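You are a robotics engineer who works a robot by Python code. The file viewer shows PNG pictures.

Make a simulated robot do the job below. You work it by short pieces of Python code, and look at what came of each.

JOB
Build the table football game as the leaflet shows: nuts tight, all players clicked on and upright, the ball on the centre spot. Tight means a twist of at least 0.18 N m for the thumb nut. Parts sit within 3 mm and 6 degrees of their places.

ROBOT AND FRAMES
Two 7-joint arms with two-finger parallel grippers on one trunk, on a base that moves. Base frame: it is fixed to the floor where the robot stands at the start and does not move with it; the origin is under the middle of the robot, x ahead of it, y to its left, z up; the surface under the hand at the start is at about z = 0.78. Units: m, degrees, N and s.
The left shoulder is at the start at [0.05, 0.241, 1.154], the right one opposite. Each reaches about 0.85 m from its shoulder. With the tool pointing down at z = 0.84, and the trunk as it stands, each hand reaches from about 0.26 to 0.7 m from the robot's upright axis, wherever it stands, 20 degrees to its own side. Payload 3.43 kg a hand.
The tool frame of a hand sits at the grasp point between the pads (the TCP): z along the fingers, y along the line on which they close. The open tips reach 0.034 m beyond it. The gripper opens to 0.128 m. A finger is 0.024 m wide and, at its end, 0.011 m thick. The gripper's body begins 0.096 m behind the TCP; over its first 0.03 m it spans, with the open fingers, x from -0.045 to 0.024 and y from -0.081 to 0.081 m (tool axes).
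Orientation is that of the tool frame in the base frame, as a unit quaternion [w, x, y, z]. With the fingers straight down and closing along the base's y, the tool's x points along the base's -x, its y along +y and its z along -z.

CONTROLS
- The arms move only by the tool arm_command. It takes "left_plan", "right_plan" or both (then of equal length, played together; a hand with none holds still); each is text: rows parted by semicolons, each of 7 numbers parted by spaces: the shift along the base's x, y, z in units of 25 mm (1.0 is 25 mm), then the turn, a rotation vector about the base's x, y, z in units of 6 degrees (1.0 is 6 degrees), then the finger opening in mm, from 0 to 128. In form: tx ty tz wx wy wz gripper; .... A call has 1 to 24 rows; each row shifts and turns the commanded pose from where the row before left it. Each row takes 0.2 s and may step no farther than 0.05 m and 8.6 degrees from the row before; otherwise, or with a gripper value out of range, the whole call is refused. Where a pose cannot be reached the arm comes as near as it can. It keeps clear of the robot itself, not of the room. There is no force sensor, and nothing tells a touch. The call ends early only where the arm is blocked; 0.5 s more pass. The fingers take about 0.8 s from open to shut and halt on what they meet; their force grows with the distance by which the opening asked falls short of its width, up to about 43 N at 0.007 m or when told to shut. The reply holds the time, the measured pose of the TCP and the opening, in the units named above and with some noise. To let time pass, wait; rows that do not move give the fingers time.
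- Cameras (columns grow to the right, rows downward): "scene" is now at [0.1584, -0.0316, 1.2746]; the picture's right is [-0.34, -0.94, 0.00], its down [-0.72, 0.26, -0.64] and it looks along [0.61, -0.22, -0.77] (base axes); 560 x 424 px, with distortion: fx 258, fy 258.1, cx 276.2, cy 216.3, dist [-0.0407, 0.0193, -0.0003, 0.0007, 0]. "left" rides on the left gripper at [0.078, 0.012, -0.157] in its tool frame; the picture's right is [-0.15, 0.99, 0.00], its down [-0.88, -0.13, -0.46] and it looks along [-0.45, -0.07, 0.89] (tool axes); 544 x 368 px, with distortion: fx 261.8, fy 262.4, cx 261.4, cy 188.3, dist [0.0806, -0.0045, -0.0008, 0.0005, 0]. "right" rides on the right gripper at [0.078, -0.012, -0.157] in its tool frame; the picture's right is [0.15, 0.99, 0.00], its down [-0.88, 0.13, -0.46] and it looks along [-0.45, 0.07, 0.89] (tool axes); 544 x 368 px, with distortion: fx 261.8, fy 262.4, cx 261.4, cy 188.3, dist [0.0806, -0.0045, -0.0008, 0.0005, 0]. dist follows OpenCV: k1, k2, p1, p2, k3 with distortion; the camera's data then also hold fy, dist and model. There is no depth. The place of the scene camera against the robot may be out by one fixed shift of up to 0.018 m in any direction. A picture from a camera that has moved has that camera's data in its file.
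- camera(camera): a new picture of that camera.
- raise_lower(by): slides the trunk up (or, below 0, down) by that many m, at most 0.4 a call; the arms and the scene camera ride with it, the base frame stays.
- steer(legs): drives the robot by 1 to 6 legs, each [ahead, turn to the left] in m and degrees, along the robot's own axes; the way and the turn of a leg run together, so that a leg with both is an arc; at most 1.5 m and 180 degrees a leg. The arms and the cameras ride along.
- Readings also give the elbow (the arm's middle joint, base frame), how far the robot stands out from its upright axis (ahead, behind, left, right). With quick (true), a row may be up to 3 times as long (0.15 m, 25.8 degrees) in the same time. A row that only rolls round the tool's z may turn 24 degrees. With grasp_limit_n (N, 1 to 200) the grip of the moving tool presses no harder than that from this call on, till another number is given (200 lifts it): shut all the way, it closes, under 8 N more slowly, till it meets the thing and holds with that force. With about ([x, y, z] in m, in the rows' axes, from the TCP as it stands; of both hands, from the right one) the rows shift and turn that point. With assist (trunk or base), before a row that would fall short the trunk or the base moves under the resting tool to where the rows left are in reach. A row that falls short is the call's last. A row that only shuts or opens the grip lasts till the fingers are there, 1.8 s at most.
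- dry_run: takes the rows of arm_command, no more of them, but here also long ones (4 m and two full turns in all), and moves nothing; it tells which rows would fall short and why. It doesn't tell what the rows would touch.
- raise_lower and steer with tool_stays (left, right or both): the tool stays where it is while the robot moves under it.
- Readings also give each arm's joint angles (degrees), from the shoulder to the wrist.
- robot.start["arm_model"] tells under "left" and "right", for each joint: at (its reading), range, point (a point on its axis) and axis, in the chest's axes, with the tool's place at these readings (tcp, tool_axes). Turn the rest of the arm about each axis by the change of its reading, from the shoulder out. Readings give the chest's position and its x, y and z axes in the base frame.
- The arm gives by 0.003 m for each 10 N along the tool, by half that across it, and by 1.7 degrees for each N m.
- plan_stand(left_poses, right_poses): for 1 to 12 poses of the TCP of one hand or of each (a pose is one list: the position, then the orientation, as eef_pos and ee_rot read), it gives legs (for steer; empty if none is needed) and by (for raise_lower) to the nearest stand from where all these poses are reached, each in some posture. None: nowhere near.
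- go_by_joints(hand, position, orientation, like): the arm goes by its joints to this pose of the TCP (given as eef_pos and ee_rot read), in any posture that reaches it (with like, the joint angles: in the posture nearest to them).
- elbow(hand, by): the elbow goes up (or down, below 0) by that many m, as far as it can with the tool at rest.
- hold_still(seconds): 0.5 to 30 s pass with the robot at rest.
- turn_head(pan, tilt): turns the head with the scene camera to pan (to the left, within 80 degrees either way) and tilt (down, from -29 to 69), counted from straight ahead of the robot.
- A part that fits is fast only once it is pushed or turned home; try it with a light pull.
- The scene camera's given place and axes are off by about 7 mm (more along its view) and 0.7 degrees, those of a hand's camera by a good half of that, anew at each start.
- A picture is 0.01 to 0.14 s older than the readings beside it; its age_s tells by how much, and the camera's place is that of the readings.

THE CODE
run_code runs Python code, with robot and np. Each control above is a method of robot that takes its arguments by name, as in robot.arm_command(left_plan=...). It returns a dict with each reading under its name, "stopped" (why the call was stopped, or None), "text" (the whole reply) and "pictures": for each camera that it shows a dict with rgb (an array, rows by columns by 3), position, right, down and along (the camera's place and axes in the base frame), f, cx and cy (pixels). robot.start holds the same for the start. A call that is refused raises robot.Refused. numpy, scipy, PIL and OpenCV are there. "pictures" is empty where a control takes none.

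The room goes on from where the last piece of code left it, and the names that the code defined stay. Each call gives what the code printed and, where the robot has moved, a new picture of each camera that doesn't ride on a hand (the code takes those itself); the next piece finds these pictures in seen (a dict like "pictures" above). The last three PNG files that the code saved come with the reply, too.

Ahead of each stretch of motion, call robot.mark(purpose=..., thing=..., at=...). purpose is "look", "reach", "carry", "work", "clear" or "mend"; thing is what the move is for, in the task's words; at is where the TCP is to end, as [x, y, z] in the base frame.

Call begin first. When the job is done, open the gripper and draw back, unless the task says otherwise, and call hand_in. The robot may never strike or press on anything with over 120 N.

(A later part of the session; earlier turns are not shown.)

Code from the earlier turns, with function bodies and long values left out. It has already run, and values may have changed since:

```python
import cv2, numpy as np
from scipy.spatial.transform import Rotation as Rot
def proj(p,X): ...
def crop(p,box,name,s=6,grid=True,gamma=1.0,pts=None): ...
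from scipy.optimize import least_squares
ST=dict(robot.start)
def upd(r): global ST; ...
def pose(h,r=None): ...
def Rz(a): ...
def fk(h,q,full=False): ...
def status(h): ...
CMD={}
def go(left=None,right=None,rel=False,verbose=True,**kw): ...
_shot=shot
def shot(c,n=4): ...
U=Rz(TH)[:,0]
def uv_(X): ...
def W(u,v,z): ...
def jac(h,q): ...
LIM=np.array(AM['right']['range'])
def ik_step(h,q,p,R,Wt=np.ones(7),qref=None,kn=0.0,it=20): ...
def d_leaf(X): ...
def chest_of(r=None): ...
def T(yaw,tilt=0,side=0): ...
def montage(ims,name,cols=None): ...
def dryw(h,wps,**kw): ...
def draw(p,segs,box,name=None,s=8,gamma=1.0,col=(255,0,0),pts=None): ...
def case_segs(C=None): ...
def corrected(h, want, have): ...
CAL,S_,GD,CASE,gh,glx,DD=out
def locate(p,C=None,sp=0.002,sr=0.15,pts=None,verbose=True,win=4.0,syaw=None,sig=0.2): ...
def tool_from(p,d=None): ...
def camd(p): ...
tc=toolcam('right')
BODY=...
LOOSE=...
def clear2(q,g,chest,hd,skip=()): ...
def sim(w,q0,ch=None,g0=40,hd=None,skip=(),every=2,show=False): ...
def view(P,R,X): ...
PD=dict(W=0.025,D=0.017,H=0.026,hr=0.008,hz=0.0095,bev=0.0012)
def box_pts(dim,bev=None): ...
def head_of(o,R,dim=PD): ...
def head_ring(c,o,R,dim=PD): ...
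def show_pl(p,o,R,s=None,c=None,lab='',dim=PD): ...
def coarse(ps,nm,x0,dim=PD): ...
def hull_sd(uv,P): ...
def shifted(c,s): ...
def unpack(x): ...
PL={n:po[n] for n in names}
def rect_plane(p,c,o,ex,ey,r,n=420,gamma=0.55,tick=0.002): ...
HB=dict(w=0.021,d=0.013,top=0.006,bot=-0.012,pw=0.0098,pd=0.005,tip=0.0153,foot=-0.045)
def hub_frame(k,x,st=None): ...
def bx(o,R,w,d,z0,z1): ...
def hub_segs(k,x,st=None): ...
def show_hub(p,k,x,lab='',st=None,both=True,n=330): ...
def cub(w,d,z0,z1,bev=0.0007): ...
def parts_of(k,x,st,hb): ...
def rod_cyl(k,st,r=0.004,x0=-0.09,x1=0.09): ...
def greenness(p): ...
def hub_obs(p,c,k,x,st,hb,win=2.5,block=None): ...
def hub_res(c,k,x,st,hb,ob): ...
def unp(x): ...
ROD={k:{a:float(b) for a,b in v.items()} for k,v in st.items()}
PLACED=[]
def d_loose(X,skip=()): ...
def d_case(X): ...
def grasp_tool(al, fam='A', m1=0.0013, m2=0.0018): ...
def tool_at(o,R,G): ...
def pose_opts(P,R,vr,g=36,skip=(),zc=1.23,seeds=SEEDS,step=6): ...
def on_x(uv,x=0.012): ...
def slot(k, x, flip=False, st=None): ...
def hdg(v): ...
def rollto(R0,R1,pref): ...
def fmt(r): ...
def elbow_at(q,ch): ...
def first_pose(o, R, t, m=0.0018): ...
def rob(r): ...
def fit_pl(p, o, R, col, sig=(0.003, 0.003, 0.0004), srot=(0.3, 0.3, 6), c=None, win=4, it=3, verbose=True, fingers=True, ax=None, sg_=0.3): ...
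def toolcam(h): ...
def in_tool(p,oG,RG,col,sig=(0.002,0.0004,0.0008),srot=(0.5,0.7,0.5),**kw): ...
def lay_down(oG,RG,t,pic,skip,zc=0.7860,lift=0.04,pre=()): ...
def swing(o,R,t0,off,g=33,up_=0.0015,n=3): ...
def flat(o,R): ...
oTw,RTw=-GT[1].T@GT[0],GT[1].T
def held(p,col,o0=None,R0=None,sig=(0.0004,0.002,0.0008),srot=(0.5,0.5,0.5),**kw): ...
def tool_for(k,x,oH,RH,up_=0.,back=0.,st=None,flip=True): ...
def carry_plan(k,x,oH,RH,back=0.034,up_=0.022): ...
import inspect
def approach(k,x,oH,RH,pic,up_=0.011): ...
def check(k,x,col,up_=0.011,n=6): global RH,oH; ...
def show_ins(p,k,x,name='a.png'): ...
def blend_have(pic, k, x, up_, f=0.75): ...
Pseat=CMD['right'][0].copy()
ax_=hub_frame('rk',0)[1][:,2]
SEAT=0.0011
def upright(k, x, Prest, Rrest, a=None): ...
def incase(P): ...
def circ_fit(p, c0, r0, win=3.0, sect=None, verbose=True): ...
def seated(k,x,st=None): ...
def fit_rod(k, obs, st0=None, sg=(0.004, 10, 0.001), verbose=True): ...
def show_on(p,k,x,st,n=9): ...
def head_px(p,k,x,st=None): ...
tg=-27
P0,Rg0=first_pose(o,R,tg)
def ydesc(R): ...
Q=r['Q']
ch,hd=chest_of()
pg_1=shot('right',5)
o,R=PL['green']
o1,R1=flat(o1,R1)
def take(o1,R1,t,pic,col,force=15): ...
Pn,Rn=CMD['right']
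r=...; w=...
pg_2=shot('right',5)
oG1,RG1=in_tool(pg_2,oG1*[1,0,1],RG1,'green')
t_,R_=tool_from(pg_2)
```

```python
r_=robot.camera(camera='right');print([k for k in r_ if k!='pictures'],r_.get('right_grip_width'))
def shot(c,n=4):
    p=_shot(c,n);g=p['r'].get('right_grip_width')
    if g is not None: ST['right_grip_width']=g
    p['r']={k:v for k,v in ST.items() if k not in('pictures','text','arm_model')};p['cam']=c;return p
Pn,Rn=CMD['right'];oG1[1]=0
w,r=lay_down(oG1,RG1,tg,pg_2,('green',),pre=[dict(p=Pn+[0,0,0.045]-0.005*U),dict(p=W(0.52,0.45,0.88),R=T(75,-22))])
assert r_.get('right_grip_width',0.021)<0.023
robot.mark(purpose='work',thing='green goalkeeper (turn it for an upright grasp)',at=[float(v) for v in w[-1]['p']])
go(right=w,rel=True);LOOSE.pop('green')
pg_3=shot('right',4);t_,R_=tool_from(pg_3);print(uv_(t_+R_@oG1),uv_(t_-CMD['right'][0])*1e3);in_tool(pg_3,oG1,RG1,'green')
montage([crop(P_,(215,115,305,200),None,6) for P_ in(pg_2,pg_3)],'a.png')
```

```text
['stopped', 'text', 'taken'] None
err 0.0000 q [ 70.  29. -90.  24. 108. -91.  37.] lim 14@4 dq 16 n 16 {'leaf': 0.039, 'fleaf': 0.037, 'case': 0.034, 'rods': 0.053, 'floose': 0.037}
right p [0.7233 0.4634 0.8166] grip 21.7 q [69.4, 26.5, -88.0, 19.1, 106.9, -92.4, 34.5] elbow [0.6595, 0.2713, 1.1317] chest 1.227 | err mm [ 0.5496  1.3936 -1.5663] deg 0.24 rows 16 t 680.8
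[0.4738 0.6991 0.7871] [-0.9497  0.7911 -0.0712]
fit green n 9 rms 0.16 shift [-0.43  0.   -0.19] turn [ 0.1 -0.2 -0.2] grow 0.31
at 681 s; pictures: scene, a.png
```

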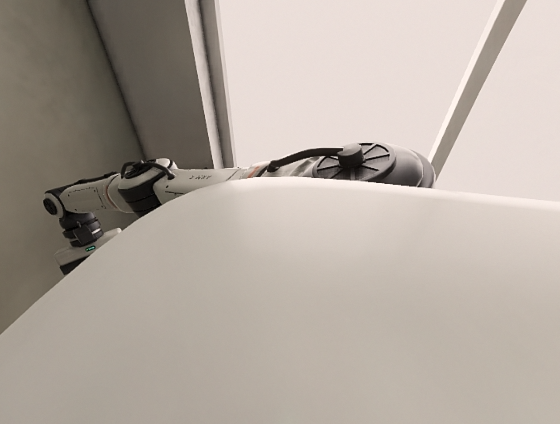

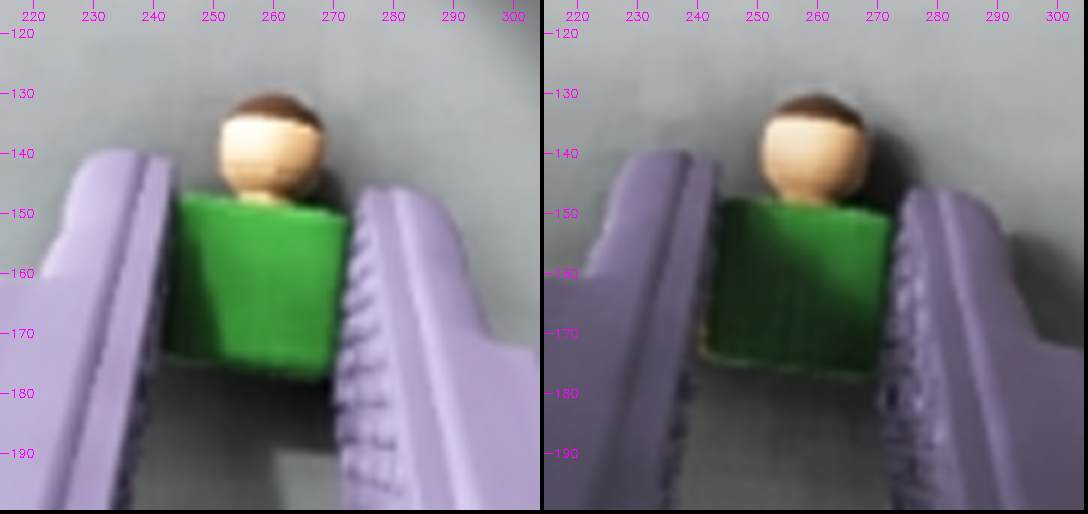

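```python
def wait_grip(target,tol=2.0):
    # the fingers sometimes start late: give them one more row only then
    if abs(ST['right_grip_width']*1e3-target)>tol: go(right=[dict(n=1)],rel=True)
def reswing(oG1,RG1,t,col):
    go(right=[dict(g=33,n=1,gnow=True)],rel=True);wait_grip(33)
    pa_=shot('right',5);t_,R_=tool_from(pa_);o2,R2=fit_pl(pa_,*flat(t_+R_@oG1,R_@RG1),col,sig=(0.002,0.002,0.0004));off=CMD['right'][0]-t_
    o2,R2=flat(o2,R2);w=swing(o2,R2,t,off);r=sim(w,ST['right_joint angles'],g0=33,every=1);print(fmt(r));assert r['err']<0.001
    go(right=w,rel=True)
    pb_=shot('right',6);t_,R_=tool_from(pb_);o3,R3=fit_pl(pb_,o2,R2,col,sig=(0.0012,0.0012,0.002),srot=(0.3,0.3,1.5));oT3,RT3=R_.T@(o3-t_),R_.T@R3
    print('player axes err',(RTw.T@(oT3-oTw)*1e3).round(2),np.degrees(Rot.from_matrix(RTw.T@RT3).as_rotvec()).round(1),'z',round(o2[2],4),round(o3[2],4))
    montage([show_pl(pa_,o2,R2),show_pl(pb_,o3,R3),crop(pb_,(220,115,300,195),None,5,gamma=0.7)],'a.png');return oT3,pb_
oT3,pg_5=reswing(oG1,RG1,tg,'green')
```

```text
right p [0.7246 0.462  0.8178] grip 32.7 q [69.3, 27.1, -87.8, 20.1, 106.9, -92.2, 35.3] elbow [0.6648, 0.2715, 1.1279] chest 1.227 | err mm [ 1.8496 -0.0064 -0.3663] deg 0.34 rows 1 t 681.5
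fit green n 44 rms 0.20 shift [ 0.54  0.17 -0.02] turn [ 0.  -0.1  0.7] grow 0.01
err 0.0000 q [  68.   39. -115.  103.   18.  -91.  133.] lim 24@6 dq 17 n 11 {'floose': 0.03}
right p [0.6874 0.4481 0.814 ] grip 32.7 q [69.5, 39.0, -116.9, 102.9, 18.8, -90.3, 133.9] elbow [0.7049, 0.2146, 1.133] chest 1.227 | err mm [1.0307 1.2946 0.4354] deg 0.09 rows 11 t 684.2
fit green n 22 rms 0.10 shift [ 0.72 -0.32 -0.08] turn [-0.  -0.   0.6] grow -0.19
player axes err [ 0.55 -1.47 -0.22] [0.  0.5 0. ] z 0.7859 0.7858
at 684 s; pictures: scene, a.png
```

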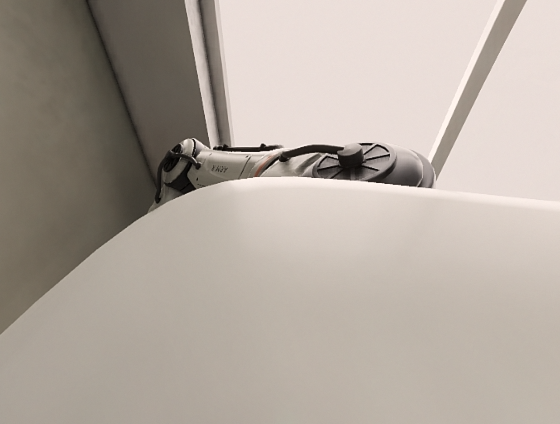

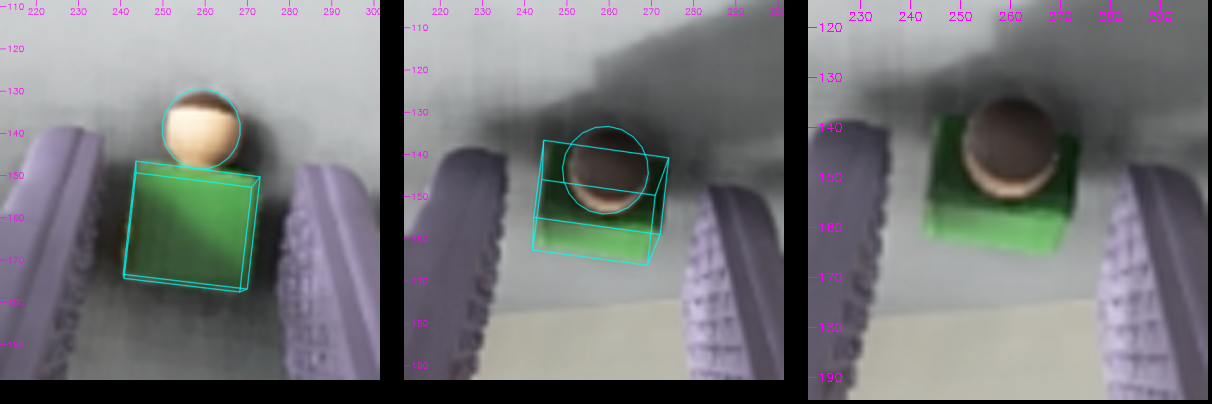

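```python
def regrip(oT3,col):
    Pn,Rn=CMD['right'];dT=oT3-oTw
    go(right=[dict(p=Pn+Rn@dT*0.9,g=28,n=1,blend=0),dict(g=0,n=1,gnow=True)],rel=True,grasp_limit_n=30);wait_grip(21.2,1.5)
    p=shot('right',6);oH,RH=held(p,col);hc=circ_fit(p,proj(tc,head_of(oH,RH)[None])[0],9.9,2)[0];print('head model',proj(tc,head_of(oH,RH)[None])[0].round(2))
    montage([show_pl(p,oH,RH,c=tc),crop(p,(220,115,300,195),None,5,gamma=0.7)],'a.png');return oH,RH
oH,RH=regrip(oT3,'green')
def carry_plan(k,x,oH,RH,back=0.034,up_=0.022,mid=(0.62,0.62,0.97),Rm=(-12,5),side=-0.03):
    Pq,Rq=tool_for(k,x,oH,RH);Ph,_=tool_for(k,x,oH,RH,up_,back);Pn,Rn=CMD['right'];Pu,Ru=upright(k,x,Pq,Rq)
    w=[dict(p=Pn+[0,0,0.04]),dict(p=W(*mid),R=T(*Rm)),dict(p=Ph+[0,0,0.045]+side*U,R=Rq),dict(p=Ph,v=0.03)]
    r=sim(w+[dict(p=Pq+[0,0,0.012]),dict(p=Pq),dict(p=Pu,R=Ru)],ST['right_joint angles'],g0=21,every=1);print(fmt(r),'leaf %.3f'%r['c']['leaf']);return w,r,Pq,Rq
for mid,Rm in(((0.62,0.62,0.97),(-12,5)),((0.62,0.58,0.97),(-12,12)),((0.64,0.55,0.98),(-20,10))):
    w,r,Pq,Rq=carry_plan('bk',0,oH,RH,mid=mid,Rm=Rm)
Ph,_=tool_for('bk',0,oH,RH,0.022,0.034);o_,R_=hub_frame('bk',0);print(view(Ph,Rq,[o_+R_[:,2]*HB['tip'],o_+R_[:,2]*HB['top'],o_+R_[:,2]*HB['foot']])[0].tolist(),incase(Ph+Rq@oH))
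```

```text
right p [0.6876 0.4464 0.8116] grip 21.1 q [69.2, 39.1, -116.9, 102.8, 18.4, -90.2, 134.1] elbow [0.7032, 0.2122, 1.1282] chest 1.227 | err mm [ 0.8562 -0.0201 -0.6414] deg 0.07 rows 2 t 685.3
fit green n 15 rms 0.13 shift [-0.    0.36 -0.02] turn [0.  0.1 0.2] grow 0.01
   held: off in player axes (across, chest, up) [-0.    0.36 -0.02] turn [0.  0.1 0.2]
circle [259.84 146.77] 9.83 n 26 med 0.06
head model [259.88 146.43]
err 0.0000 q [ 112.  141. -114.   86.  108.  -58.  116.] lim 6@2 dq 8 n 26 {'leaf': 0.012, 'fcase': 0.011, 'frods': 0.008, 'floose': 0.046} leaf 0.012
err 0.0000 q [ 114.  141. -114.   86.  106.  -59.  117.] lim 5@2 dq 8 n 26 {'leaf': 0.008, 'fcase': 0.011, 'frods': 0.008, 'floose': 0.046} leaf 0.008
err 0.0000 q [ 115.  141. -114.   86.  105.  -60.  117.] lim 5@2 dq 8 n 26 {'leaf': 0.005, 'fcase': 0.011, 'frods': 0.008, 'floose': 0.046} leaf 0.005
[[260.0, 125.0], [259.0, 129.0], [255.0, 148.0]] [   0.49 -157.26  107.36]
at 685 s; pictures: scene, a.png
```

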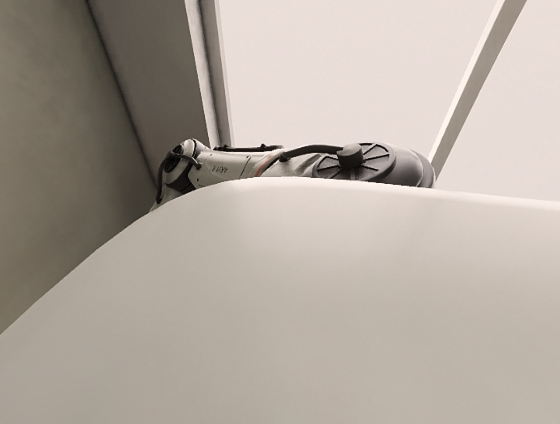

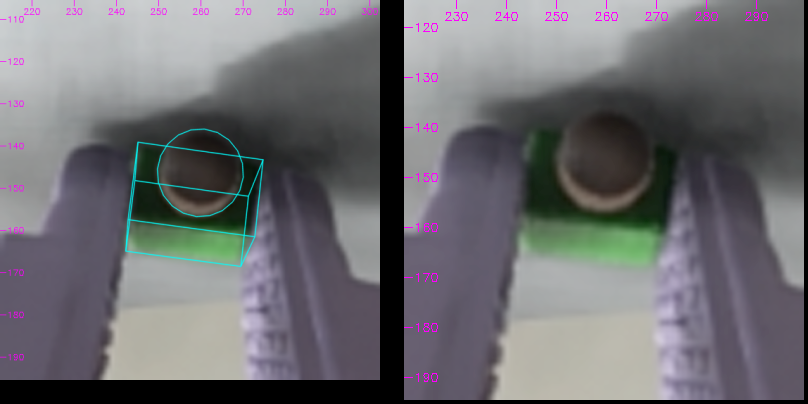

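```python
w,r,Pq,Rq=carry_plan('bk',0,oH,RH);ch,hd=chest_of()
def where_leaf(q,g=21):
    P,R,pts,_=fk('right',q,True);Rb=Rz(hd);P=Rb@P+ch;R=Rb@R;pts=pts@Rb.T+ch;seg=lambda A,B,n:A+np.linspace(0,1,n)[:,None]*(B-A)
    return 'upper %.3f fore %.3f wrist %.3f body %.3f'%((d_leaf(seg(pts[1],pts[3],12))-.063).min(),(d_leaf(seg(pts[3],pts[5],12))-np.linspace(.06,.05,12)).min(),(d_leaf(seg(pts[5],P-R[:,2]*.18,3))-.05).min(),d_leaf(BODY@R.T+P).min())+' elbow '+str(uv_(pts[3]).round(3))
for q in r['Q'][10:]: print(q.round(0),where_leaf(q))
for flip in(False,):
    Pq,Rq=tool_for('bk',0,oH,RH,flip=flip);Ph,_=tool_for('bk',0,oH,RH,0.022,0.034,flip=flip);Pn,Rn=CMD['right'];Pu,Ru=upright('bk',0,Pq,Rq);print(ydesc(Rq))
    for mid,Rm in(((0.62,0.62,0.97),(60,10)),((0.64,0.55,0.97),(70,0))):
        w=[dict(p=Pn+[0,0,0.04]),dict(p=W(*mid),R=T(*Rm)),dict(p=Ph+[0,0,0.045]-0.03*U,R=Rq),dict(p=Ph,v=0.03)]
        r=sim(w+[dict(p=Pq+[0,0,0.012]),dict(p=Pq),dict(p=Pu,R=Ru)],ST['right_joint angles'],g0=21,every=1);print(fmt(r),'leaf %.3f'%r['c']['leaf'])
```

```text
err 0.0000 q [ 112.  141. -114.   86.  108.  -58.  116.] lim 6@2 dq 8 n 26 {'leaf': 0.012, 'fcase': 0.011, 'frods': 0.008, 'floose': 0.046} leaf 0.012
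[ 89.  80. -93.  98.  84. -87. 124.] upper 0.139 fore 0.153 wrist 0.361 body 0.308 elbow [0.684 0.315 1.224]
[ 89.  87. -93. 103.  85. -85. 129.] upper 0.128 fore 0.139 wrist 0.329 body 0.277 elbow [0.691 0.279 1.225]
[ 89.  94. -93. 107.  84. -83. 134.] upper 0.120 fore 0.130 wrist 0.296 body 0.245 elbow [0.693 0.238 1.226]
[ 89. 102. -93. 110.  85. -80. 137.] upper 0.118 fore 0.127 wrist 0.263 body 0.214 elbow [0.69  0.198 1.226]
[ 89. 109. -94. 111.  86. -77. 139.] upper 0.119 fore 0.124 wrist 0.233 body 0.185 elbow [0.683 0.16  1.227]
[ 89. 116. -95. 112.  87. -74. 141.] upper 0.118 fore 0.121 wrist 0.205 body 0.159 elbow [0.671 0.125 1.226]
[ 90. 122. -95. 112.  89. -72. 141.] upper 0.116 fore 0.117 wrist 0.181 body 0.135 elbow [0.657 0.094 1.224]
[ 91. 127. -96. 110.  92. -70. 141.] upper 0.114 fore 0.112 wrist 0.162 body 0.115 elbow [0.641 0.068 1.221]
[ 93. 132. -97. 107.  95. -70. 141.] upper 0.113 fore 0.107 wrist 0.149 body 0.100 elbow [0.626 0.048 1.216]
[ 94. 136. -97. 104.  98. -69. 140.] upper 0.112 fore 0.102 wrist 0.144 body 0.093 elbow [0.614 0.033 1.21 ]
[  95.  136. -100.   99.   99.  -68.  138.] upper 0.107 fore 0.093 wrist 0.145 body 0.097 elbow [0.612 0.032 1.204]
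[  98.  134. -104.   94.   99.  -66.  135.] upper 0.096 fore 0.081 wrist 0.151 body 0.108 elbow [0.62  0.042 1.195]
[ 100.  131. -109.   91.   99.  -62.  135.] upper 0.084 fore 0.069 wrist 0.155 body 0.115 elbow [0.628 0.054 1.186]
[ 104.  133. -113.   89.  101.  -59.  130.] upper 0.071 fore 0.050 wrist 0.149 body 0.111 elbow [0.621 0.05  1.17 ]
[ 109.  138. -114.   88.  105.  -58.  121.] upper 0.060 fore 0.027 wrist 0.141 body 0.106 elbow [0.605 0.038 1.148]
[ 112.  141. -114.   86.  108.  -58.  116.] upper 0.055 fore 0.012 wrist 0.138 body 0.103 elbow [0.594 0.033 1.134]
(np.float64(91.7), np.float64(54.8))
err 0.0062 q [  85.   78. -119.   56.   92.  -96.  -25.] lim 3@6 dq 18 n 22 {'case': 0.044, 'fcase': 0.034, 'frods': 0.007, 'floose': 0.046} leaf 0.130
err 0.0060 q [  85.   78. -120.   56.   93.  -96.  -25.] lim 3@6 dq 19 n 22 {'case': 0.044, 'fcase': 0.034, 'frods': 0.007, 'floose': 0.045} leaf 0.123
at 685 s; pictures: none, as the robot has not moved
```

```python
print(LIM.T.round(0))
for q in r['Q'][6:]: print(q.round(0),where_leaf(q))
dryw('right',w+[dict(p=Pq+[0,0,0.012]),dict(p=Pq),dict(p=Pu,R=Ru)])
```

```text
[[ -66.  -23. -147.    2. -164. -115. -172.]
 [ 170.  147.  147.  144.  164.  115.  172.]]
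[  99.   86. -110.  116.   73.  -77.   59.] upper 0.129 fore 0.140 wrist 0.309 body 0.255 elbow [0.691 0.279 1.226]
[ 101.   90. -108.  111.   83.  -82.   44.] upper 0.123 fore 0.134 wrist 0.306 body 0.244 elbow [0.693 0.262 1.225]
[ 102.   90. -107.  104.   89.  -88.   33.] upper 0.123 fore 0.134 wrist 0.309 body 0.246 elbow [0.693 0.261 1.225]
[ 102.   88. -107.   97.   91.  -93.   25.] upper 0.128 fore 0.140 wrist 0.317 body 0.257 elbow [0.692 0.274 1.227]
[ 100.   84. -109.   89.   92.  -98.   18.] upper 0.135 fore 0.147 wrist 0.326 body 0.272 elbow [0.689 0.291 1.229]
[  99.   81. -111.   81.   93. -102.   11.] upper 0.142 fore 0.156 wrist 0.335 body 0.284 elbow [0.685 0.31  1.23 ]
[  96.   77. -113.   73.   93. -106.    3.] upper 0.148 fore 0.164 wrist 0.344 body 0.295 elbow [0.68  0.331 1.229]
[  93.   72. -115.   63.   93. -109.   -6.] upper 0.155 fore 0.173 wrist 0.352 body 0.307 elbow [0.671 0.355 1.224]
[  89.   66. -118.   52.   94. -111.  -16.] upper 0.162 fore 0.181 wrist 0.360 body 0.317 elbow [0.659 0.381 1.214]
[  82.   60. -120.   39.   94. -112.  -27.] upper 0.167 fore 0.188 wrist 0.367 body 0.315 elbow [0.642 0.408 1.194]
[  73.   52. -121.   19.   96. -110.  -38.] upper 0.171 fore 0.193 wrist 0.372 body 0.316 elbow [0.614 0.435 1.157]
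[  67.   48. -121.    8.   99. -108.  -45.] upper 0.168 fore 0.190 wrist 0.364 body 0.306 elbow [0.6  0.44 1.13]
[  69.   54. -121.   20.   99. -105.  -39.] upper 0.156 fore 0.174 wrist 0.349 body 0.290 elbow [0.624 0.419 1.147]
[  76.   65. -121.   38.   97. -101.  -31.] upper 0.145 fore 0.160 wrist 0.331 body 0.273 elbow [0.655 0.382 1.18 ]
[  82.   73. -120.   51.   94.  -97.  -26.] upper 0.136 fore 0.149 wrist 0.314 body 0.259 elbow [0.675 0.343 1.202]
[  85.   78. -120.   56.   93.  -96.  -25.] upper 0.131 fore 0.143 wrist 0.304 body 0.251 elbow [0.682 0.32  1.21 ]
dry: right hand would fall short: row 18 (row 18: the arm is stretched; short by 0.013 m and 0.0 degrees; another posture of the arm reaches the last pose; with assist the robot looks for a place from which the rows are in reach)
at 685 s; pictures: scene
```

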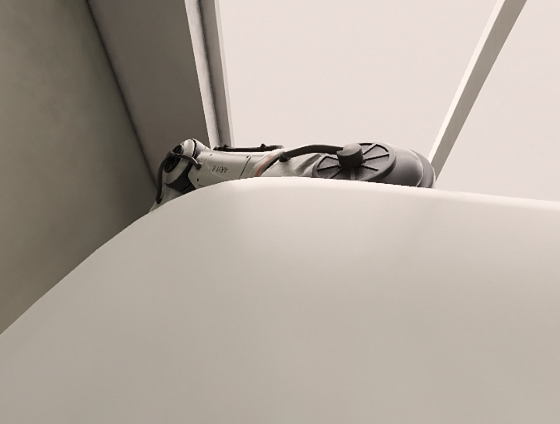

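```python
w,r,Pq,Rq=carry_plan('bk',0,oH,RH);Pu,Ru=upright('bk',0,Pq,Rq);Rb=Rz(hd)
def swivel(q0,P,R):
    out=[]
    for sgn in(-1,1):
        q=q0.copy()
        for i in range(9):
            _,_,J,_=jac('right',q);nv=np.linalg.svd(J)[2][-1];nv*=np.sign(nv[2])*sgn
            q,e=ik_step('right',np.clip(q+nv*8,LIM[:,0],LIM[:,1]),Rb.T@(P-ch),Rb.T@R);out.append((q,e))
        if sgn<0: out=out[::-1]
    return out
for q,e in swivel(r['Q'][-1],Pu,Ru)[::2]: print(q.round(0),'%.4f'%e,where_leaf(q))
dryw('right',w+[dict(p=Pq+[0,0,0.012]),dict(p=Pq),dict(p=Pu,R=Ru)])
```

```text
err 0.0000 q [ 112.  141. -114.   86.  108.  -58.  116.] lim 6@2 dq 8 n 26 {'leaf': 0.012, 'fcase': 0.011, 'frods': 0.008, 'floose': 0.046} leaf 0.012
[  76.  127. -120.   86.  157.  -37.   90.] 0.0000 upper 0.152 fore 0.089 wrist 0.138 body 0.103 elbow [0.64  0.069 1.259]
[  83.  130. -120.   86.  145.  -39.   98.] 0.0000 upper 0.134 fore 0.078 wrist 0.138 body 0.103 elbow [0.632 0.055 1.238]
[  91.  133. -119.   86.  134.  -43.  104.] 0.0000 upper 0.112 fore 0.064 wrist 0.138 body 0.103 elbow [0.623 0.044 1.214]
[  99.  136. -118.   86.  123.  -48.  110.] 0.0000 upper 0.089 fore 0.047 wrist 0.138 body 0.103 elbow [0.612 0.035 1.185]
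[ 108.  139. -116.   86.  113.  -54.  115.] 0.0000 upper 0.065 fore 0.024 wrist 0.138 body 0.103 elbow [0.6   0.032 1.152]
[ 121.  144. -111.   86.   99.  -66.  118.] 0.0000 upper 0.040 fore -0.012 wrist 0.138 body 0.103 elbow [0.582 0.04  1.097]
[ 130.  146. -108.   86.   90.  -74.  119.] 0.0000 upper 0.029 fore -0.035 wrist 0.138 body 0.103 elbow [0.571 0.056 1.062]
[ 133.  147. -107.   86.   87.  -76.  119.] 0.0000 upper 0.026 fore -0.041 wrist 0.138 body 0.103 elbow [0.568 0.062 1.053]
[ 133.  147. -107.   86.   87.  -77.  119.] 0.0000 upper 0.026 fore -0.041 wrist 0.138 body 0.103 elbow [0.568 0.062 1.053]
dry: every row is in reach
at 685 s; pictures: scene
```

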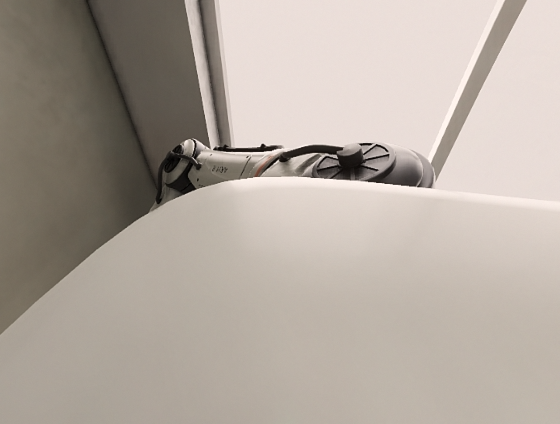

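```python
robot.mark(purpose='carry',thing='green goalkeeper',at=[float(v) for v in Pq])
go(right=w,rel=True);ch,hd=chest_of();print(where_leaf(np.array(ST['right_joint angles'])))
pg_7=shot('right',6);locate(pg_7,win=6);oH,RH=held(pg_7,'green',oH,RH)
def held_block(p): return [proj(tc,box_pts(PD)@RH.T+oH),proj(tc,np.array([a for a,b in head_ring(tc,oH,RH,dict(PD,hr=0.0075))]))]
draw(camd(pg_7),case_segs()+hub_segs('bk',0),(0,0,544,368),'r.png',2.4)
montage([show_hub(pg_7,'bk',0,n=450),crop(pg_7,(220,100,300,180),None,6)],'a.png')
```

```text
right p [ 0.8946 -0.007   0.923 ] grip 21.0 q [98.6, 132.9, -105.7, 91.2, 99.3, -65.8, 133.5] elbow [0.5897, -0.2019, 1.1911] chest 1.227 | err mm [1.172  0.2593 0.4537] deg 0.21 rows 23 t 690.3
upper 0.091 fore 0.078 wrist 0.156 body 0.115 elbow [0.623 0.047 1.192]
locate: n 124 rms 0.07 d mm [-1.63 -1.02 -1.06] deg [ 0.25 -0.29  0.14] sd [0.52 0.51 0.15]
too few edge points 0
   held: off in player axes (across, chest, up) [-0.    0.36 -0.02] turn [0.  0.1 0.2]
at 690 s; pictures: scene, r.png, a.png
```

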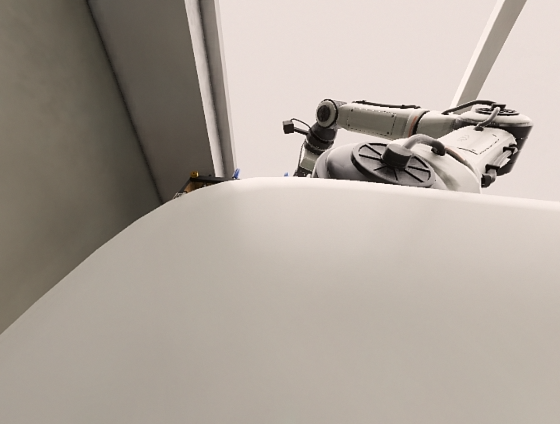

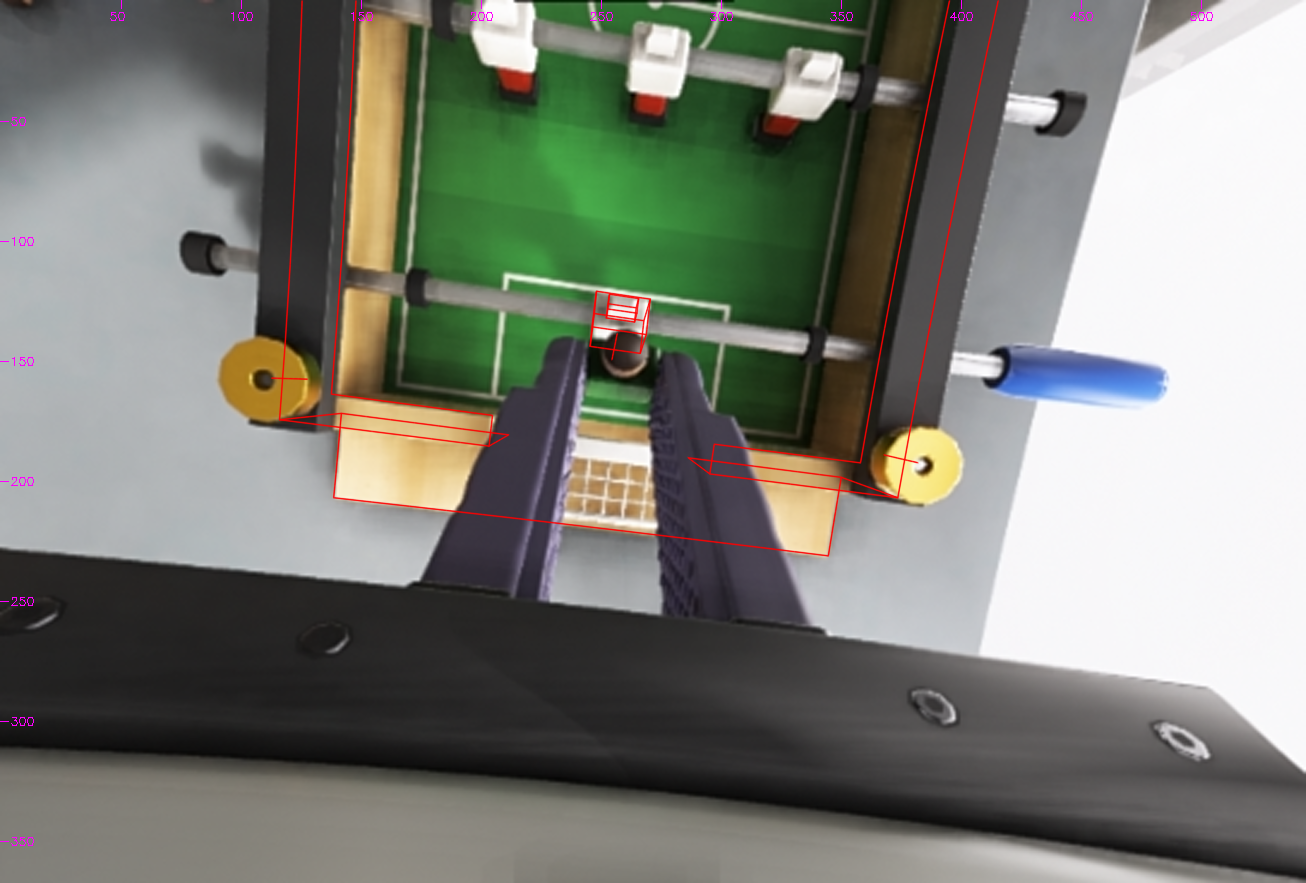

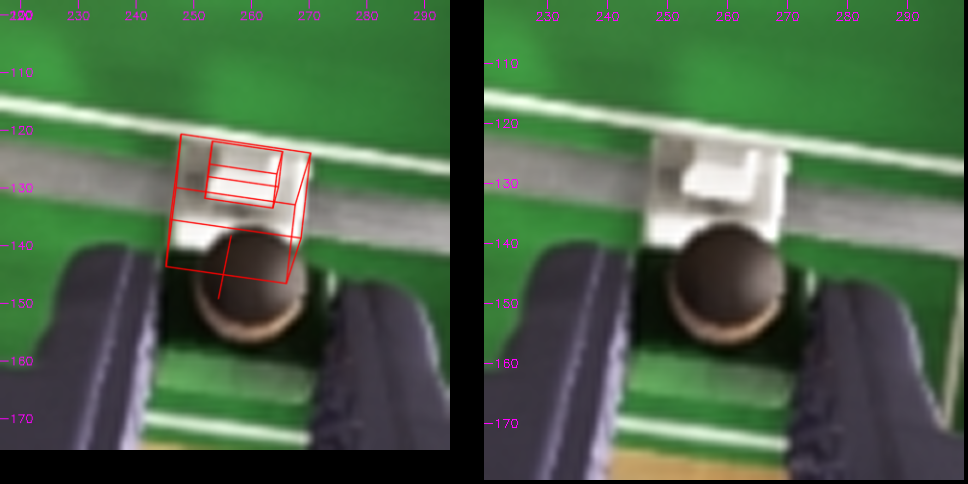

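```python
q0=np.array(ST['right_joint angles']);Pn,Rn=pose('right');Pq,Rq=tool_for('bk',0,oH,RH);Pu,Ru=upright('bk',0,Pq,Rq)
for q,e in swivel(q0,Pn,Rn)[:10]:
    r=sim([dict(p=Pq+[0,0,0.012]),dict(p=Pq),dict(p=Pu,R=Ru),dict(p=Pu+[0,0,0.06])],q,g0=21,every=1);print(q.round(0),where_leaf(q)[-20:],fmt(r),'leaf %.3f'%r['c']['leaf'])
```

```text
[ 104.  134. -105.   92.   95.  -70.  134.]  [0.619 0.046 1.173] err 0.0000 q [ 111.  142. -104.   91.  105.  -67.  123.] lim 5@2 dq 6 n 6 {'leaf': 0.013, 'fcase': 0.017, 'frods': 0.009} leaf 0.013
[  99.  133. -105.   92.   99.  -66.  134.]  [0.622 0.046 1.193] err 0.0000 q [ 106.  141. -105.   91.  109.  -63.  122.] lim 6@2 dq 7 n 6 {'leaf': 0.025, 'fcase': 0.017, 'frods': 0.009} leaf 0.025
[ 104.  134. -105.   92.   95.  -70.  134.]  [0.619 0.046 1.173] err 0.0000 q [ 111.  142. -104.   91.  105.  -67.  123.] lim 5@2 dq 6 n 6 {'leaf': 0.013, 'fcase': 0.017, 'frods': 0.009} leaf 0.013
[  99.  133. -105.   92.   99.  -66.  134.]  [0.622 0.046 1.193] err 0.0000 q [ 106.  141. -105.   91.  109.  -63.  122.] lim 6@2 dq 7 n 6 {'leaf': 0.025, 'fcase': 0.017, 'frods': 0.009} leaf 0.025
[ 104.  134. -105.   92.   95.  -70.  134.]  [0.619 0.046 1.173] err 0.0000 q [ 111.  142. -104.   91.  105.  -67.  123.] lim 5@2 dq 6 n 6 {'leaf': 0.013, 'fcase': 0.017, 'frods': 0.009} leaf 0.013
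[  99.  133. -105.   92.   99.  -66.  134.]  [0.622 0.046 1.193] err 0.0000 q [ 106.  141. -105.   91.  109.  -63.  122.] lim 6@2 dq 7 n 6 {'leaf': 0.025, 'fcase': 0.017, 'frods': 0.009} leaf 0.025
[ 104.  134. -105.   92.   95.  -70.  134.]  [0.619 0.046 1.173] err 0.0000 q [ 111.  142. -104.   91.  105.  -67.  123.] lim 5@2 dq 6 n 6 {'leaf': 0.013, 'fcase': 0.017, 'frods': 0.009} leaf 0.013
[  99.  133. -105.   92.   99.  -66.  134.]  [0.622 0.046 1.193] err 0.0000 q [ 106.  141. -105.   91.  109.  -63.  122.] lim 6@2 dq 7 n 6 {'leaf': 0.025, 'fcase': 0.017, 'frods': 0.009} leaf 0.025
[ 104.  134. -105.   92.   95.  -70.  134.]  [0.619 0.046 1.173] err 0.0000 q [ 111.  142. -104.   91.  105.  -67.  123.] lim 5@2 dq 6 n 6 {'leaf': 0.013, 'fcase': 0.017, 'frods': 0.009} leaf 0.013
[  93.  132. -105.   92.  103.  -62.  133.]  [0.626 0.047 1.212] err 0.0000 q [ 102.  140. -106.   91.  113.  -59.  120.] lim 7@2 dq 7 n 6 {'leaf': 0.037, 'fcase': 0.017, 'frods': 0.009} leaf 0.037
at 690 s; pictures: none, as the robot has not moved
```

```python
def swivel(q0,P,R,n=7,step=8):
    out=[];q=q0.copy();Rb=Rz(hd)
    for i in range(n):
        _,_,J,_=jac('right',q);nv=np.linalg.svd(J)[2][-1];z=lambda q:fk('right',q,True)[2][3][2];nv*=np.sign(z(q+nv)-z(q))
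        q,e=ik_step('right',np.clip(q+nv*step,LIM[:,0],LIM[:,1]),Rb.T@(P-ch),Rb.T@R);out.append((q,e))
    return out
for q,e in swivel(q0,Pn,Rn):
    r=sim([dict(p=Pq+[0,0,0.012]),dict(p=Pq),dict(p=Pu,R=Ru),dict(p=Pu+[0,0,0.06])],q,g0=21,every=1);print(q.round(0),where_leaf(q)[-20:],fmt(r),'leaf %.3f'%r['c']['leaf'])
```

```text
[  93.  132. -105.   92.  103.  -62.  133.]  [0.626 0.047 1.212] err 0.0000 q [ 102.  140. -106.   91.  113.  -59.  120.] lim 7@2 dq 7 n 6 {'leaf': 0.037, 'fcase': 0.017, 'frods': 0.009} leaf 0.037
[  88.  131. -105.   92.  108.  -58.  132.]  [0.629 0.051 1.23 ] err 0.0000 q [  97.  139. -106.   91.  118.  -56.  118.] lim 8@2 dq 7 n 6 {'leaf': 0.048, 'fcase': 0.017, 'frods': 0.009} leaf 0.048
[  82.  130. -105.   92.  112.  -55.  130.]  [0.632 0.056 1.247] err 0.0000 q [  93.  138. -107.   91.  122.  -53.  116.] lim 9@2 dq 8 n 6 {'leaf': 0.058, 'fcase': 0.017, 'frods': 0.009} leaf 0.058
[  77.  129. -104.   92.  116.  -51.  128.]  [0.635 0.063 1.264] err 0.0000 q [  89.  137. -107.   91.  127.  -51.  114.] lim 10@2 dq 8 n 6 {'fcase': 0.017, 'frods': 0.009} leaf 0.067
[  72.  129. -103.   92.  121.  -48.  126.]  [0.638 0.07  1.279] err 0.0000 q [  85.  136. -108.   91.  131.  -48.  111.] lim 11@2 dq 8 n 6 {'fcase': 0.017, 'frods': 0.009} leaf 0.074
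[  67.  128. -103.   92.  126.  -46.  124.]  [0.64  0.078 1.292] err 0.0000 q [  81.  135. -108.   91.  136.  -46.  109.] lim 11@2 dq 8 n 6 {'fcase': 0.017, 'frods': 0.009} leaf 0.082
[  62.  127. -102.   92.  131.  -43.  121.]  [0.642 0.087 1.305] err 0.0000 q [  78.  134. -108.   91.  141.  -44.  106.] lim 12@2 dq 9 n 6 {'fcase': 0.017, 'frods': 0.009} leaf 0.088
at 690 s; pictures: none, as the robot has not moved
```

```python
r_=upd(robot.elbow(hand='right',by=0.07));CMD.clear();print(r_['stopped'],status('right'));ch,hd=chest_of();print(where_leaf(np.array(ST['right_joint angles'])))
pg_8=shot('right',6);locate(pg_8,win=6);CMD['right']=pose('right')
def rod_from_hub(p,k,x,xs=None):
    c=camd(p);st0=ROD[k];x0=np.array([st0['s'],st0['a'],st0['dy']]);mk=lambda y:dict(st0,s=y[0],a=y[1],dy=y[2]);y=x0.copy();sg=np.array([0.003,4,0.0005]);blk=held_block(p)
    for it in range(3):
        ob=[(x_,hub_obs(p,c,k,x_,mk(y),HB,2.5,blk+[proj(c,box_pts(PD)@seated(k,x2,mk(y))[1].T+seated(k,x2,mk(y))[0]) for k2,x2 in PLACED if k2==k])) for x_ in (xs or [x])];ob=[(x_,o_) for x_,o_ in ob if len(o_)]
        s=least_squares(lambda y:np.concatenate([rob(hub_res(c,k,x_,mk(y),HB,o_)) for x_,o_ in ob]+[(y-x0)/sg]),y,x_scale=sg);y=s.x
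    print(k,'from hub: s %.2f a %.2f dy %.2f'%(y[0]*1e3,y[1],y[2]*1e3),'was %.2f %.2f %.2f'%(x0[0]*1e3,x0[1],x0[2]*1e3),'n',[len(o_) for _,o_ in ob],'peg tip moved',incase(CASE['c']+hub_frame(k,x,mk(y))[0]+hub_frame(k,x,mk(y))[1][:,2]*HB['tip']-hub_frame(k,x)[0]-hub_frame(k,x)[1][:,2]*HB['tip']));return mk(y)
for p_ in(pg_7,pg_8): st=rod_from_hub(p_,'bk',0)
print(circ_fit(pg_8,proj(tc,head_of(oH,RH)[None])[0],9.9,2)[0])
approach('bk',0,oH,RH,pg_8,0.012)
pg_9=check('bk',0,'green',0.012);show_ins(pg_9,'bk',0);print(where_leaf(np.array(ST['right_joint angles'])))
```

```text
None right p [ 0.8941 -0.0066  0.9226] grip 21.0 q [78.7, 129.6, -104.0, 91.5, 114.9, -52.6, 128.9] elbow [0.6079, -0.1913, 1.2574] chest 1.225
upper 0.150 fore 0.118 wrist 0.155 body 0.114 elbow [0.633 0.062 1.256]
locate: n 125 rms 0.07 d mm [-1.32 -1.76 -1.2 ] deg [ 0.23 -0.36  0.1 ] sd [0.52 0.49 0.14]
bk from hub: s 0.99 a -18.01 dy 0.59 was 0.49 -16.83 -1.34 n [37] peg tip moved [ 0.5   2.23 -0.09]
bk from hub: s 0.87 a -18.14 dy 0.58 was 0.49 -16.83 -1.34 n [38] peg tip moved [ 0.38  2.24 -0.1 ]
circle [259.82 146.72] 9.85 n 35 med 0.08
[259.821  146.7218]
right p [0.9047 0.0208 0.9038] grip 21.0 q [79.0, 124.5, -106.5, 90.1, 114.1, -49.1, 132.0] elbow [0.6279, -0.1796, 1.2496] chest 1.225 | err mm [0.4671 0.1605 0.1063] deg 0.15 rows 4 t 692.6
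locate: n 144 rms 0.10 d mm [ 0.36 -1.64 -0.34] deg [0.19 0.   0.06] sd [0.36 0.38 0.11]
fit green n 15 rms 0.09 shift [-0.   -0.17  0.01] turn [-0.   0.   0.1] grow -0.00
   held: off in player axes (across, chest, up) [-0.    0.19 -0.01] turn [0.  0.1 0.2]
have-want (case axes) mm [ 0.68  0.94 -0.22] deg [0.07 0.16 0.13]
upper 0.142 fore 0.112 wrist 0.163 body 0.121 elbow [0.648 0.084 1.25 ]
at 693 s; pictures: scene, a.png
```

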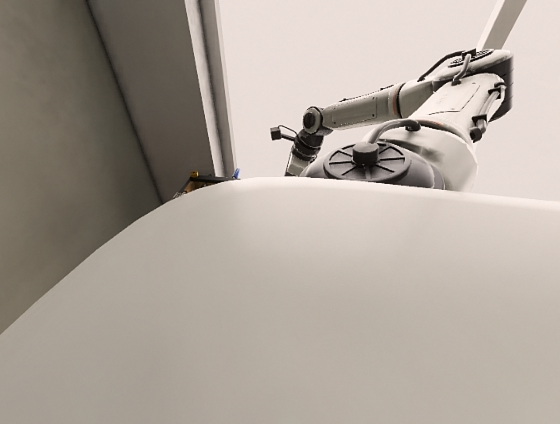

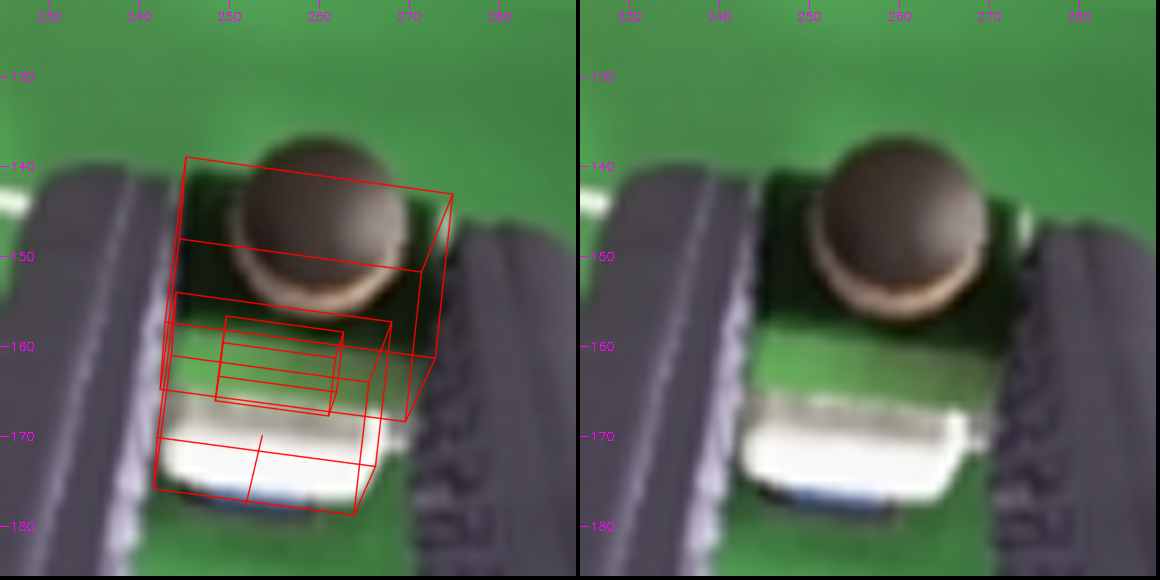

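```python
st9=rod_from_hub(pg_9,'bk',0)
def ov(p,k,x,st,n=13,r_=20):
    c=camd(p);o,R=hub_frame(k,x,st);uv=proj(c,o[None])[0];return draw(c,hub_segs(k,x,st)+[(hub_frame(k,x-0.03,st)[0],hub_frame(k,x+0.03,st)[0])],(uv[0]-r_,uv[1]-r_,uv[0]+r_,uv[1]+r_),None,n,gamma=1.6,col=(255,0,0))
c=camd(pg_8);uv=proj(c,hub_frame('bk',0)[0][None])[0]
montage([ov(pg_8,'bk',0,ROD['bk']),ov(pg_8,'bk',0,st),crop(pg_8,(uv[0]-20,uv[1]-20,uv[0]+20,uv[1]+20),None,13,gamma=2.2),ov(pg_9,'bk',0,ROD['bk']),ov(pg_9,'bk',0,st9),ov(pg_9,'bk',0,st)],'a.png',3)
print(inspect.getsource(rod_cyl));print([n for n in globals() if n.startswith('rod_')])
```

```text
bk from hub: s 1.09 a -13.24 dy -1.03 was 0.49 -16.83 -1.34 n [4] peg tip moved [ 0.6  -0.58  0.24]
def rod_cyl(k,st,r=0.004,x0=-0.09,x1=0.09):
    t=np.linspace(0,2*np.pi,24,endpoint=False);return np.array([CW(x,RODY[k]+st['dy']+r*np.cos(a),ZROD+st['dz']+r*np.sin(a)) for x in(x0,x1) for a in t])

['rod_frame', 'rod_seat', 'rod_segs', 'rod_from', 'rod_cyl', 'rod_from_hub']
at 693 s; pictures: a.png
```

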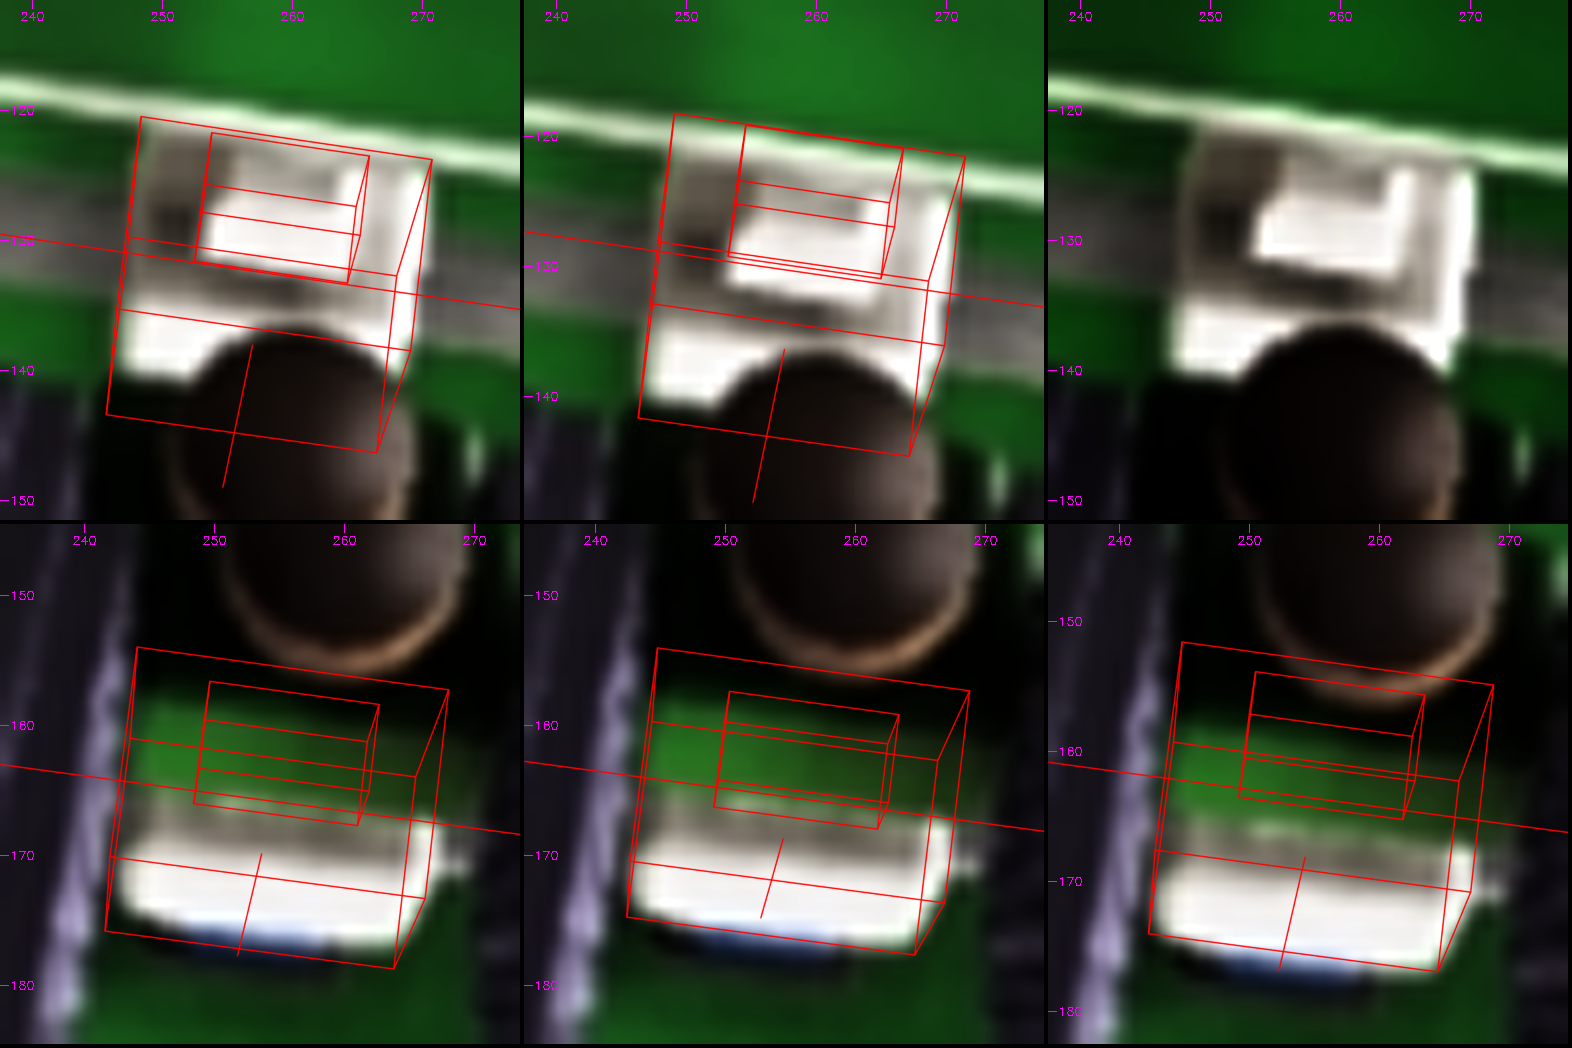

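```python
ROD['bk']=dict(ROD['bk'],s=0.0009,dy=-0.0011)
def insert(k,x,pic,up0,col,thing):
    global Pseat,ax_
    have=blend_have(pic,k,x,up0,0.8);a=corrected('right',tool_for(k,x,oH,RH,0.0105),have);b=corrected('right',tool_for(k,x,oH,RH,SEAT),have)
    robot.mark(purpose='work',thing=thing+' (click onto the peg)',at=[float(v) for v in b[0]])
    go(right=[dict(p=a[0],R=a[1],n=1,blend=0),dict(p=b[0],R=b[1],n=4)],rel=True);Pseat=b[0].copy();ax_=hub_frame(k,x)[1][:,2]
    p=check(k,x,col,SEAT);show_ins(p,k,x);return p
pg_10=insert('bk',0,pg_9,0.012,'green','green goalkeeper')
```

```text
right p [0.9033 0.0169 0.8955] grip 21.0 q [79.8, 124.4, -108.6, 89.5, 114.6, -47.9, 130.8] elbow [0.6258, -0.1773, 1.2477] chest 1.225 | err mm [ 0.606  -0.3545  2.0648] deg 0.24 rows 5 t 693.9
locate: n 130 rms 0.09 d mm [-0.17 -1.38  0.12] deg [ 0.17 -0.09  0.16] sd [0.41 0.38 0.11]
fit green n 15 rms 0.08 shift [ 0.   -0.07  0.  ] turn [-0.  -0.  -0.1] grow -0.00
   held: off in player axes (across, chest, up) [-0.    0.12 -0.01] turn [0.  0.  0.1]
have-want (case axes) mm [0.1  0.16 1.65] deg [ 0.21 -0.01  0.05]
at 694 s; pictures: scene, a.png
```

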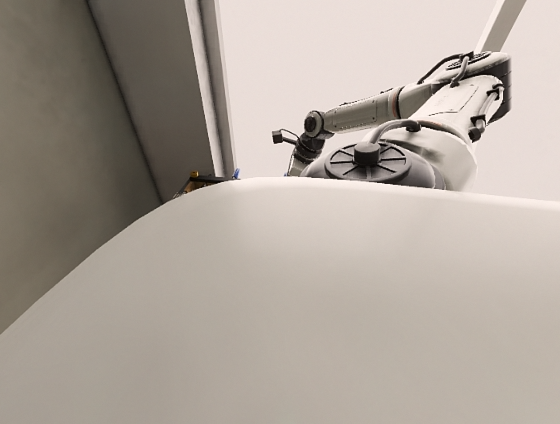

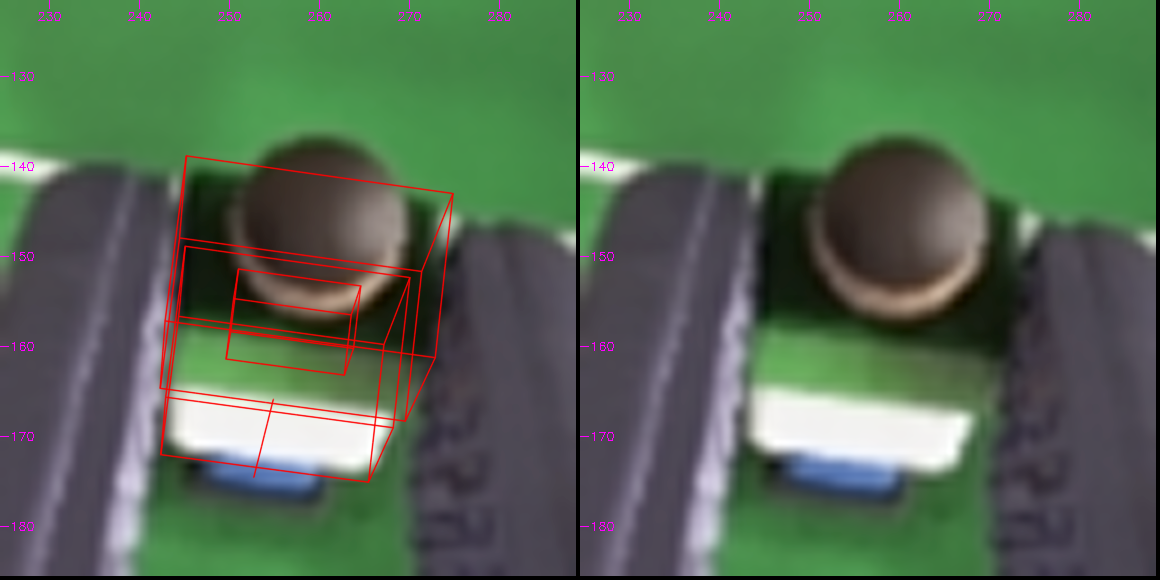

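```python
def press_pull(k,x,col,press=0.004,pull=0.005):
    go(right=[dict(p=Pseat-press*ax_,n=2,blend=0)],rel=True);p1=check(k,x,col,SEAT)
    go(right=[dict(p=Pseat+pull*ax_,n=3,blend=0)],rel=True);p2=check(k,x,col,SEAT)
    print('risen by %.2f mm for %.1f mm asked'%((tool_from(p2)[0]+tool_from(p2)[1]@oH-tool_from(p1)[0]-tool_from(p1)[1]@oH)@ax_*1e3,(press+pull)*1e3))
    montage([crop(P_,(228,120,292,184),None,9,gamma=0.8) for P_ in(p1,p2)],'a.png');return p1,p2
pg_11,pg_12=press_pull('bk',0,'green',0.0035,0.0055)
```

```text
right p [0.9031 0.0166 0.8954] grip 21.0 q [80.1, 124.4, -108.9, 89.3, 114.9, -47.7, 130.3] elbow [0.6294, -0.1777, 1.2472] chest 1.227 | err mm [0.772  0.2905 5.3149] deg 0.56 rows 2 t 694.5
locate: n 130 rms 0.09 d mm [-1.11 -0.83 -0.31] deg [ 0.21 -0.22  0.08] sd [0.42 0.37 0.11]
fit green n 15 rms 0.07 shift [ 0.    0.01 -0.  ] turn [ 0.  -0.  -0.1] grow 0.00
   held: off in player axes (across, chest, up) [-0.    0.14 -0.01] turn [0.  0.  0.1]
have-want (case axes) mm [ 0.03 -0.14  1.55] deg [ 0.52 -0.09 -0.05]
right p [0.903  0.0199 0.8984] grip 21.0 q [79.1, 124.4, -107.5, 89.9, 114.4, -48.3, 131.5] elbow [0.6316, -0.181, 1.2516] chest 1.226 | err mm [-0.269   1.1606 -0.2996] deg 0.34 rows 3 t 695.6
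locate: n 137 rms 0.09 d mm [ 0.46 -1.27 -0.95] deg [0.09 0.01 0.03] sd [0.37 0.37 0.11]
fit green n 15 rms 0.10 shift [-0.    0.03 -0.  ] turn [0.  0.  0.1] grow 0.00
   held: off in player axes (across, chest, up) [-0.    0.16 -0.01] turn [0.  0.  0.1]
have-want (case axes) mm [0.01 1.86 6.12] deg [ 0.08  0.01 -0.01]
risen by 4.76 mm for 9.0 mm asked
at 696 s; pictures: scene, a.png
```

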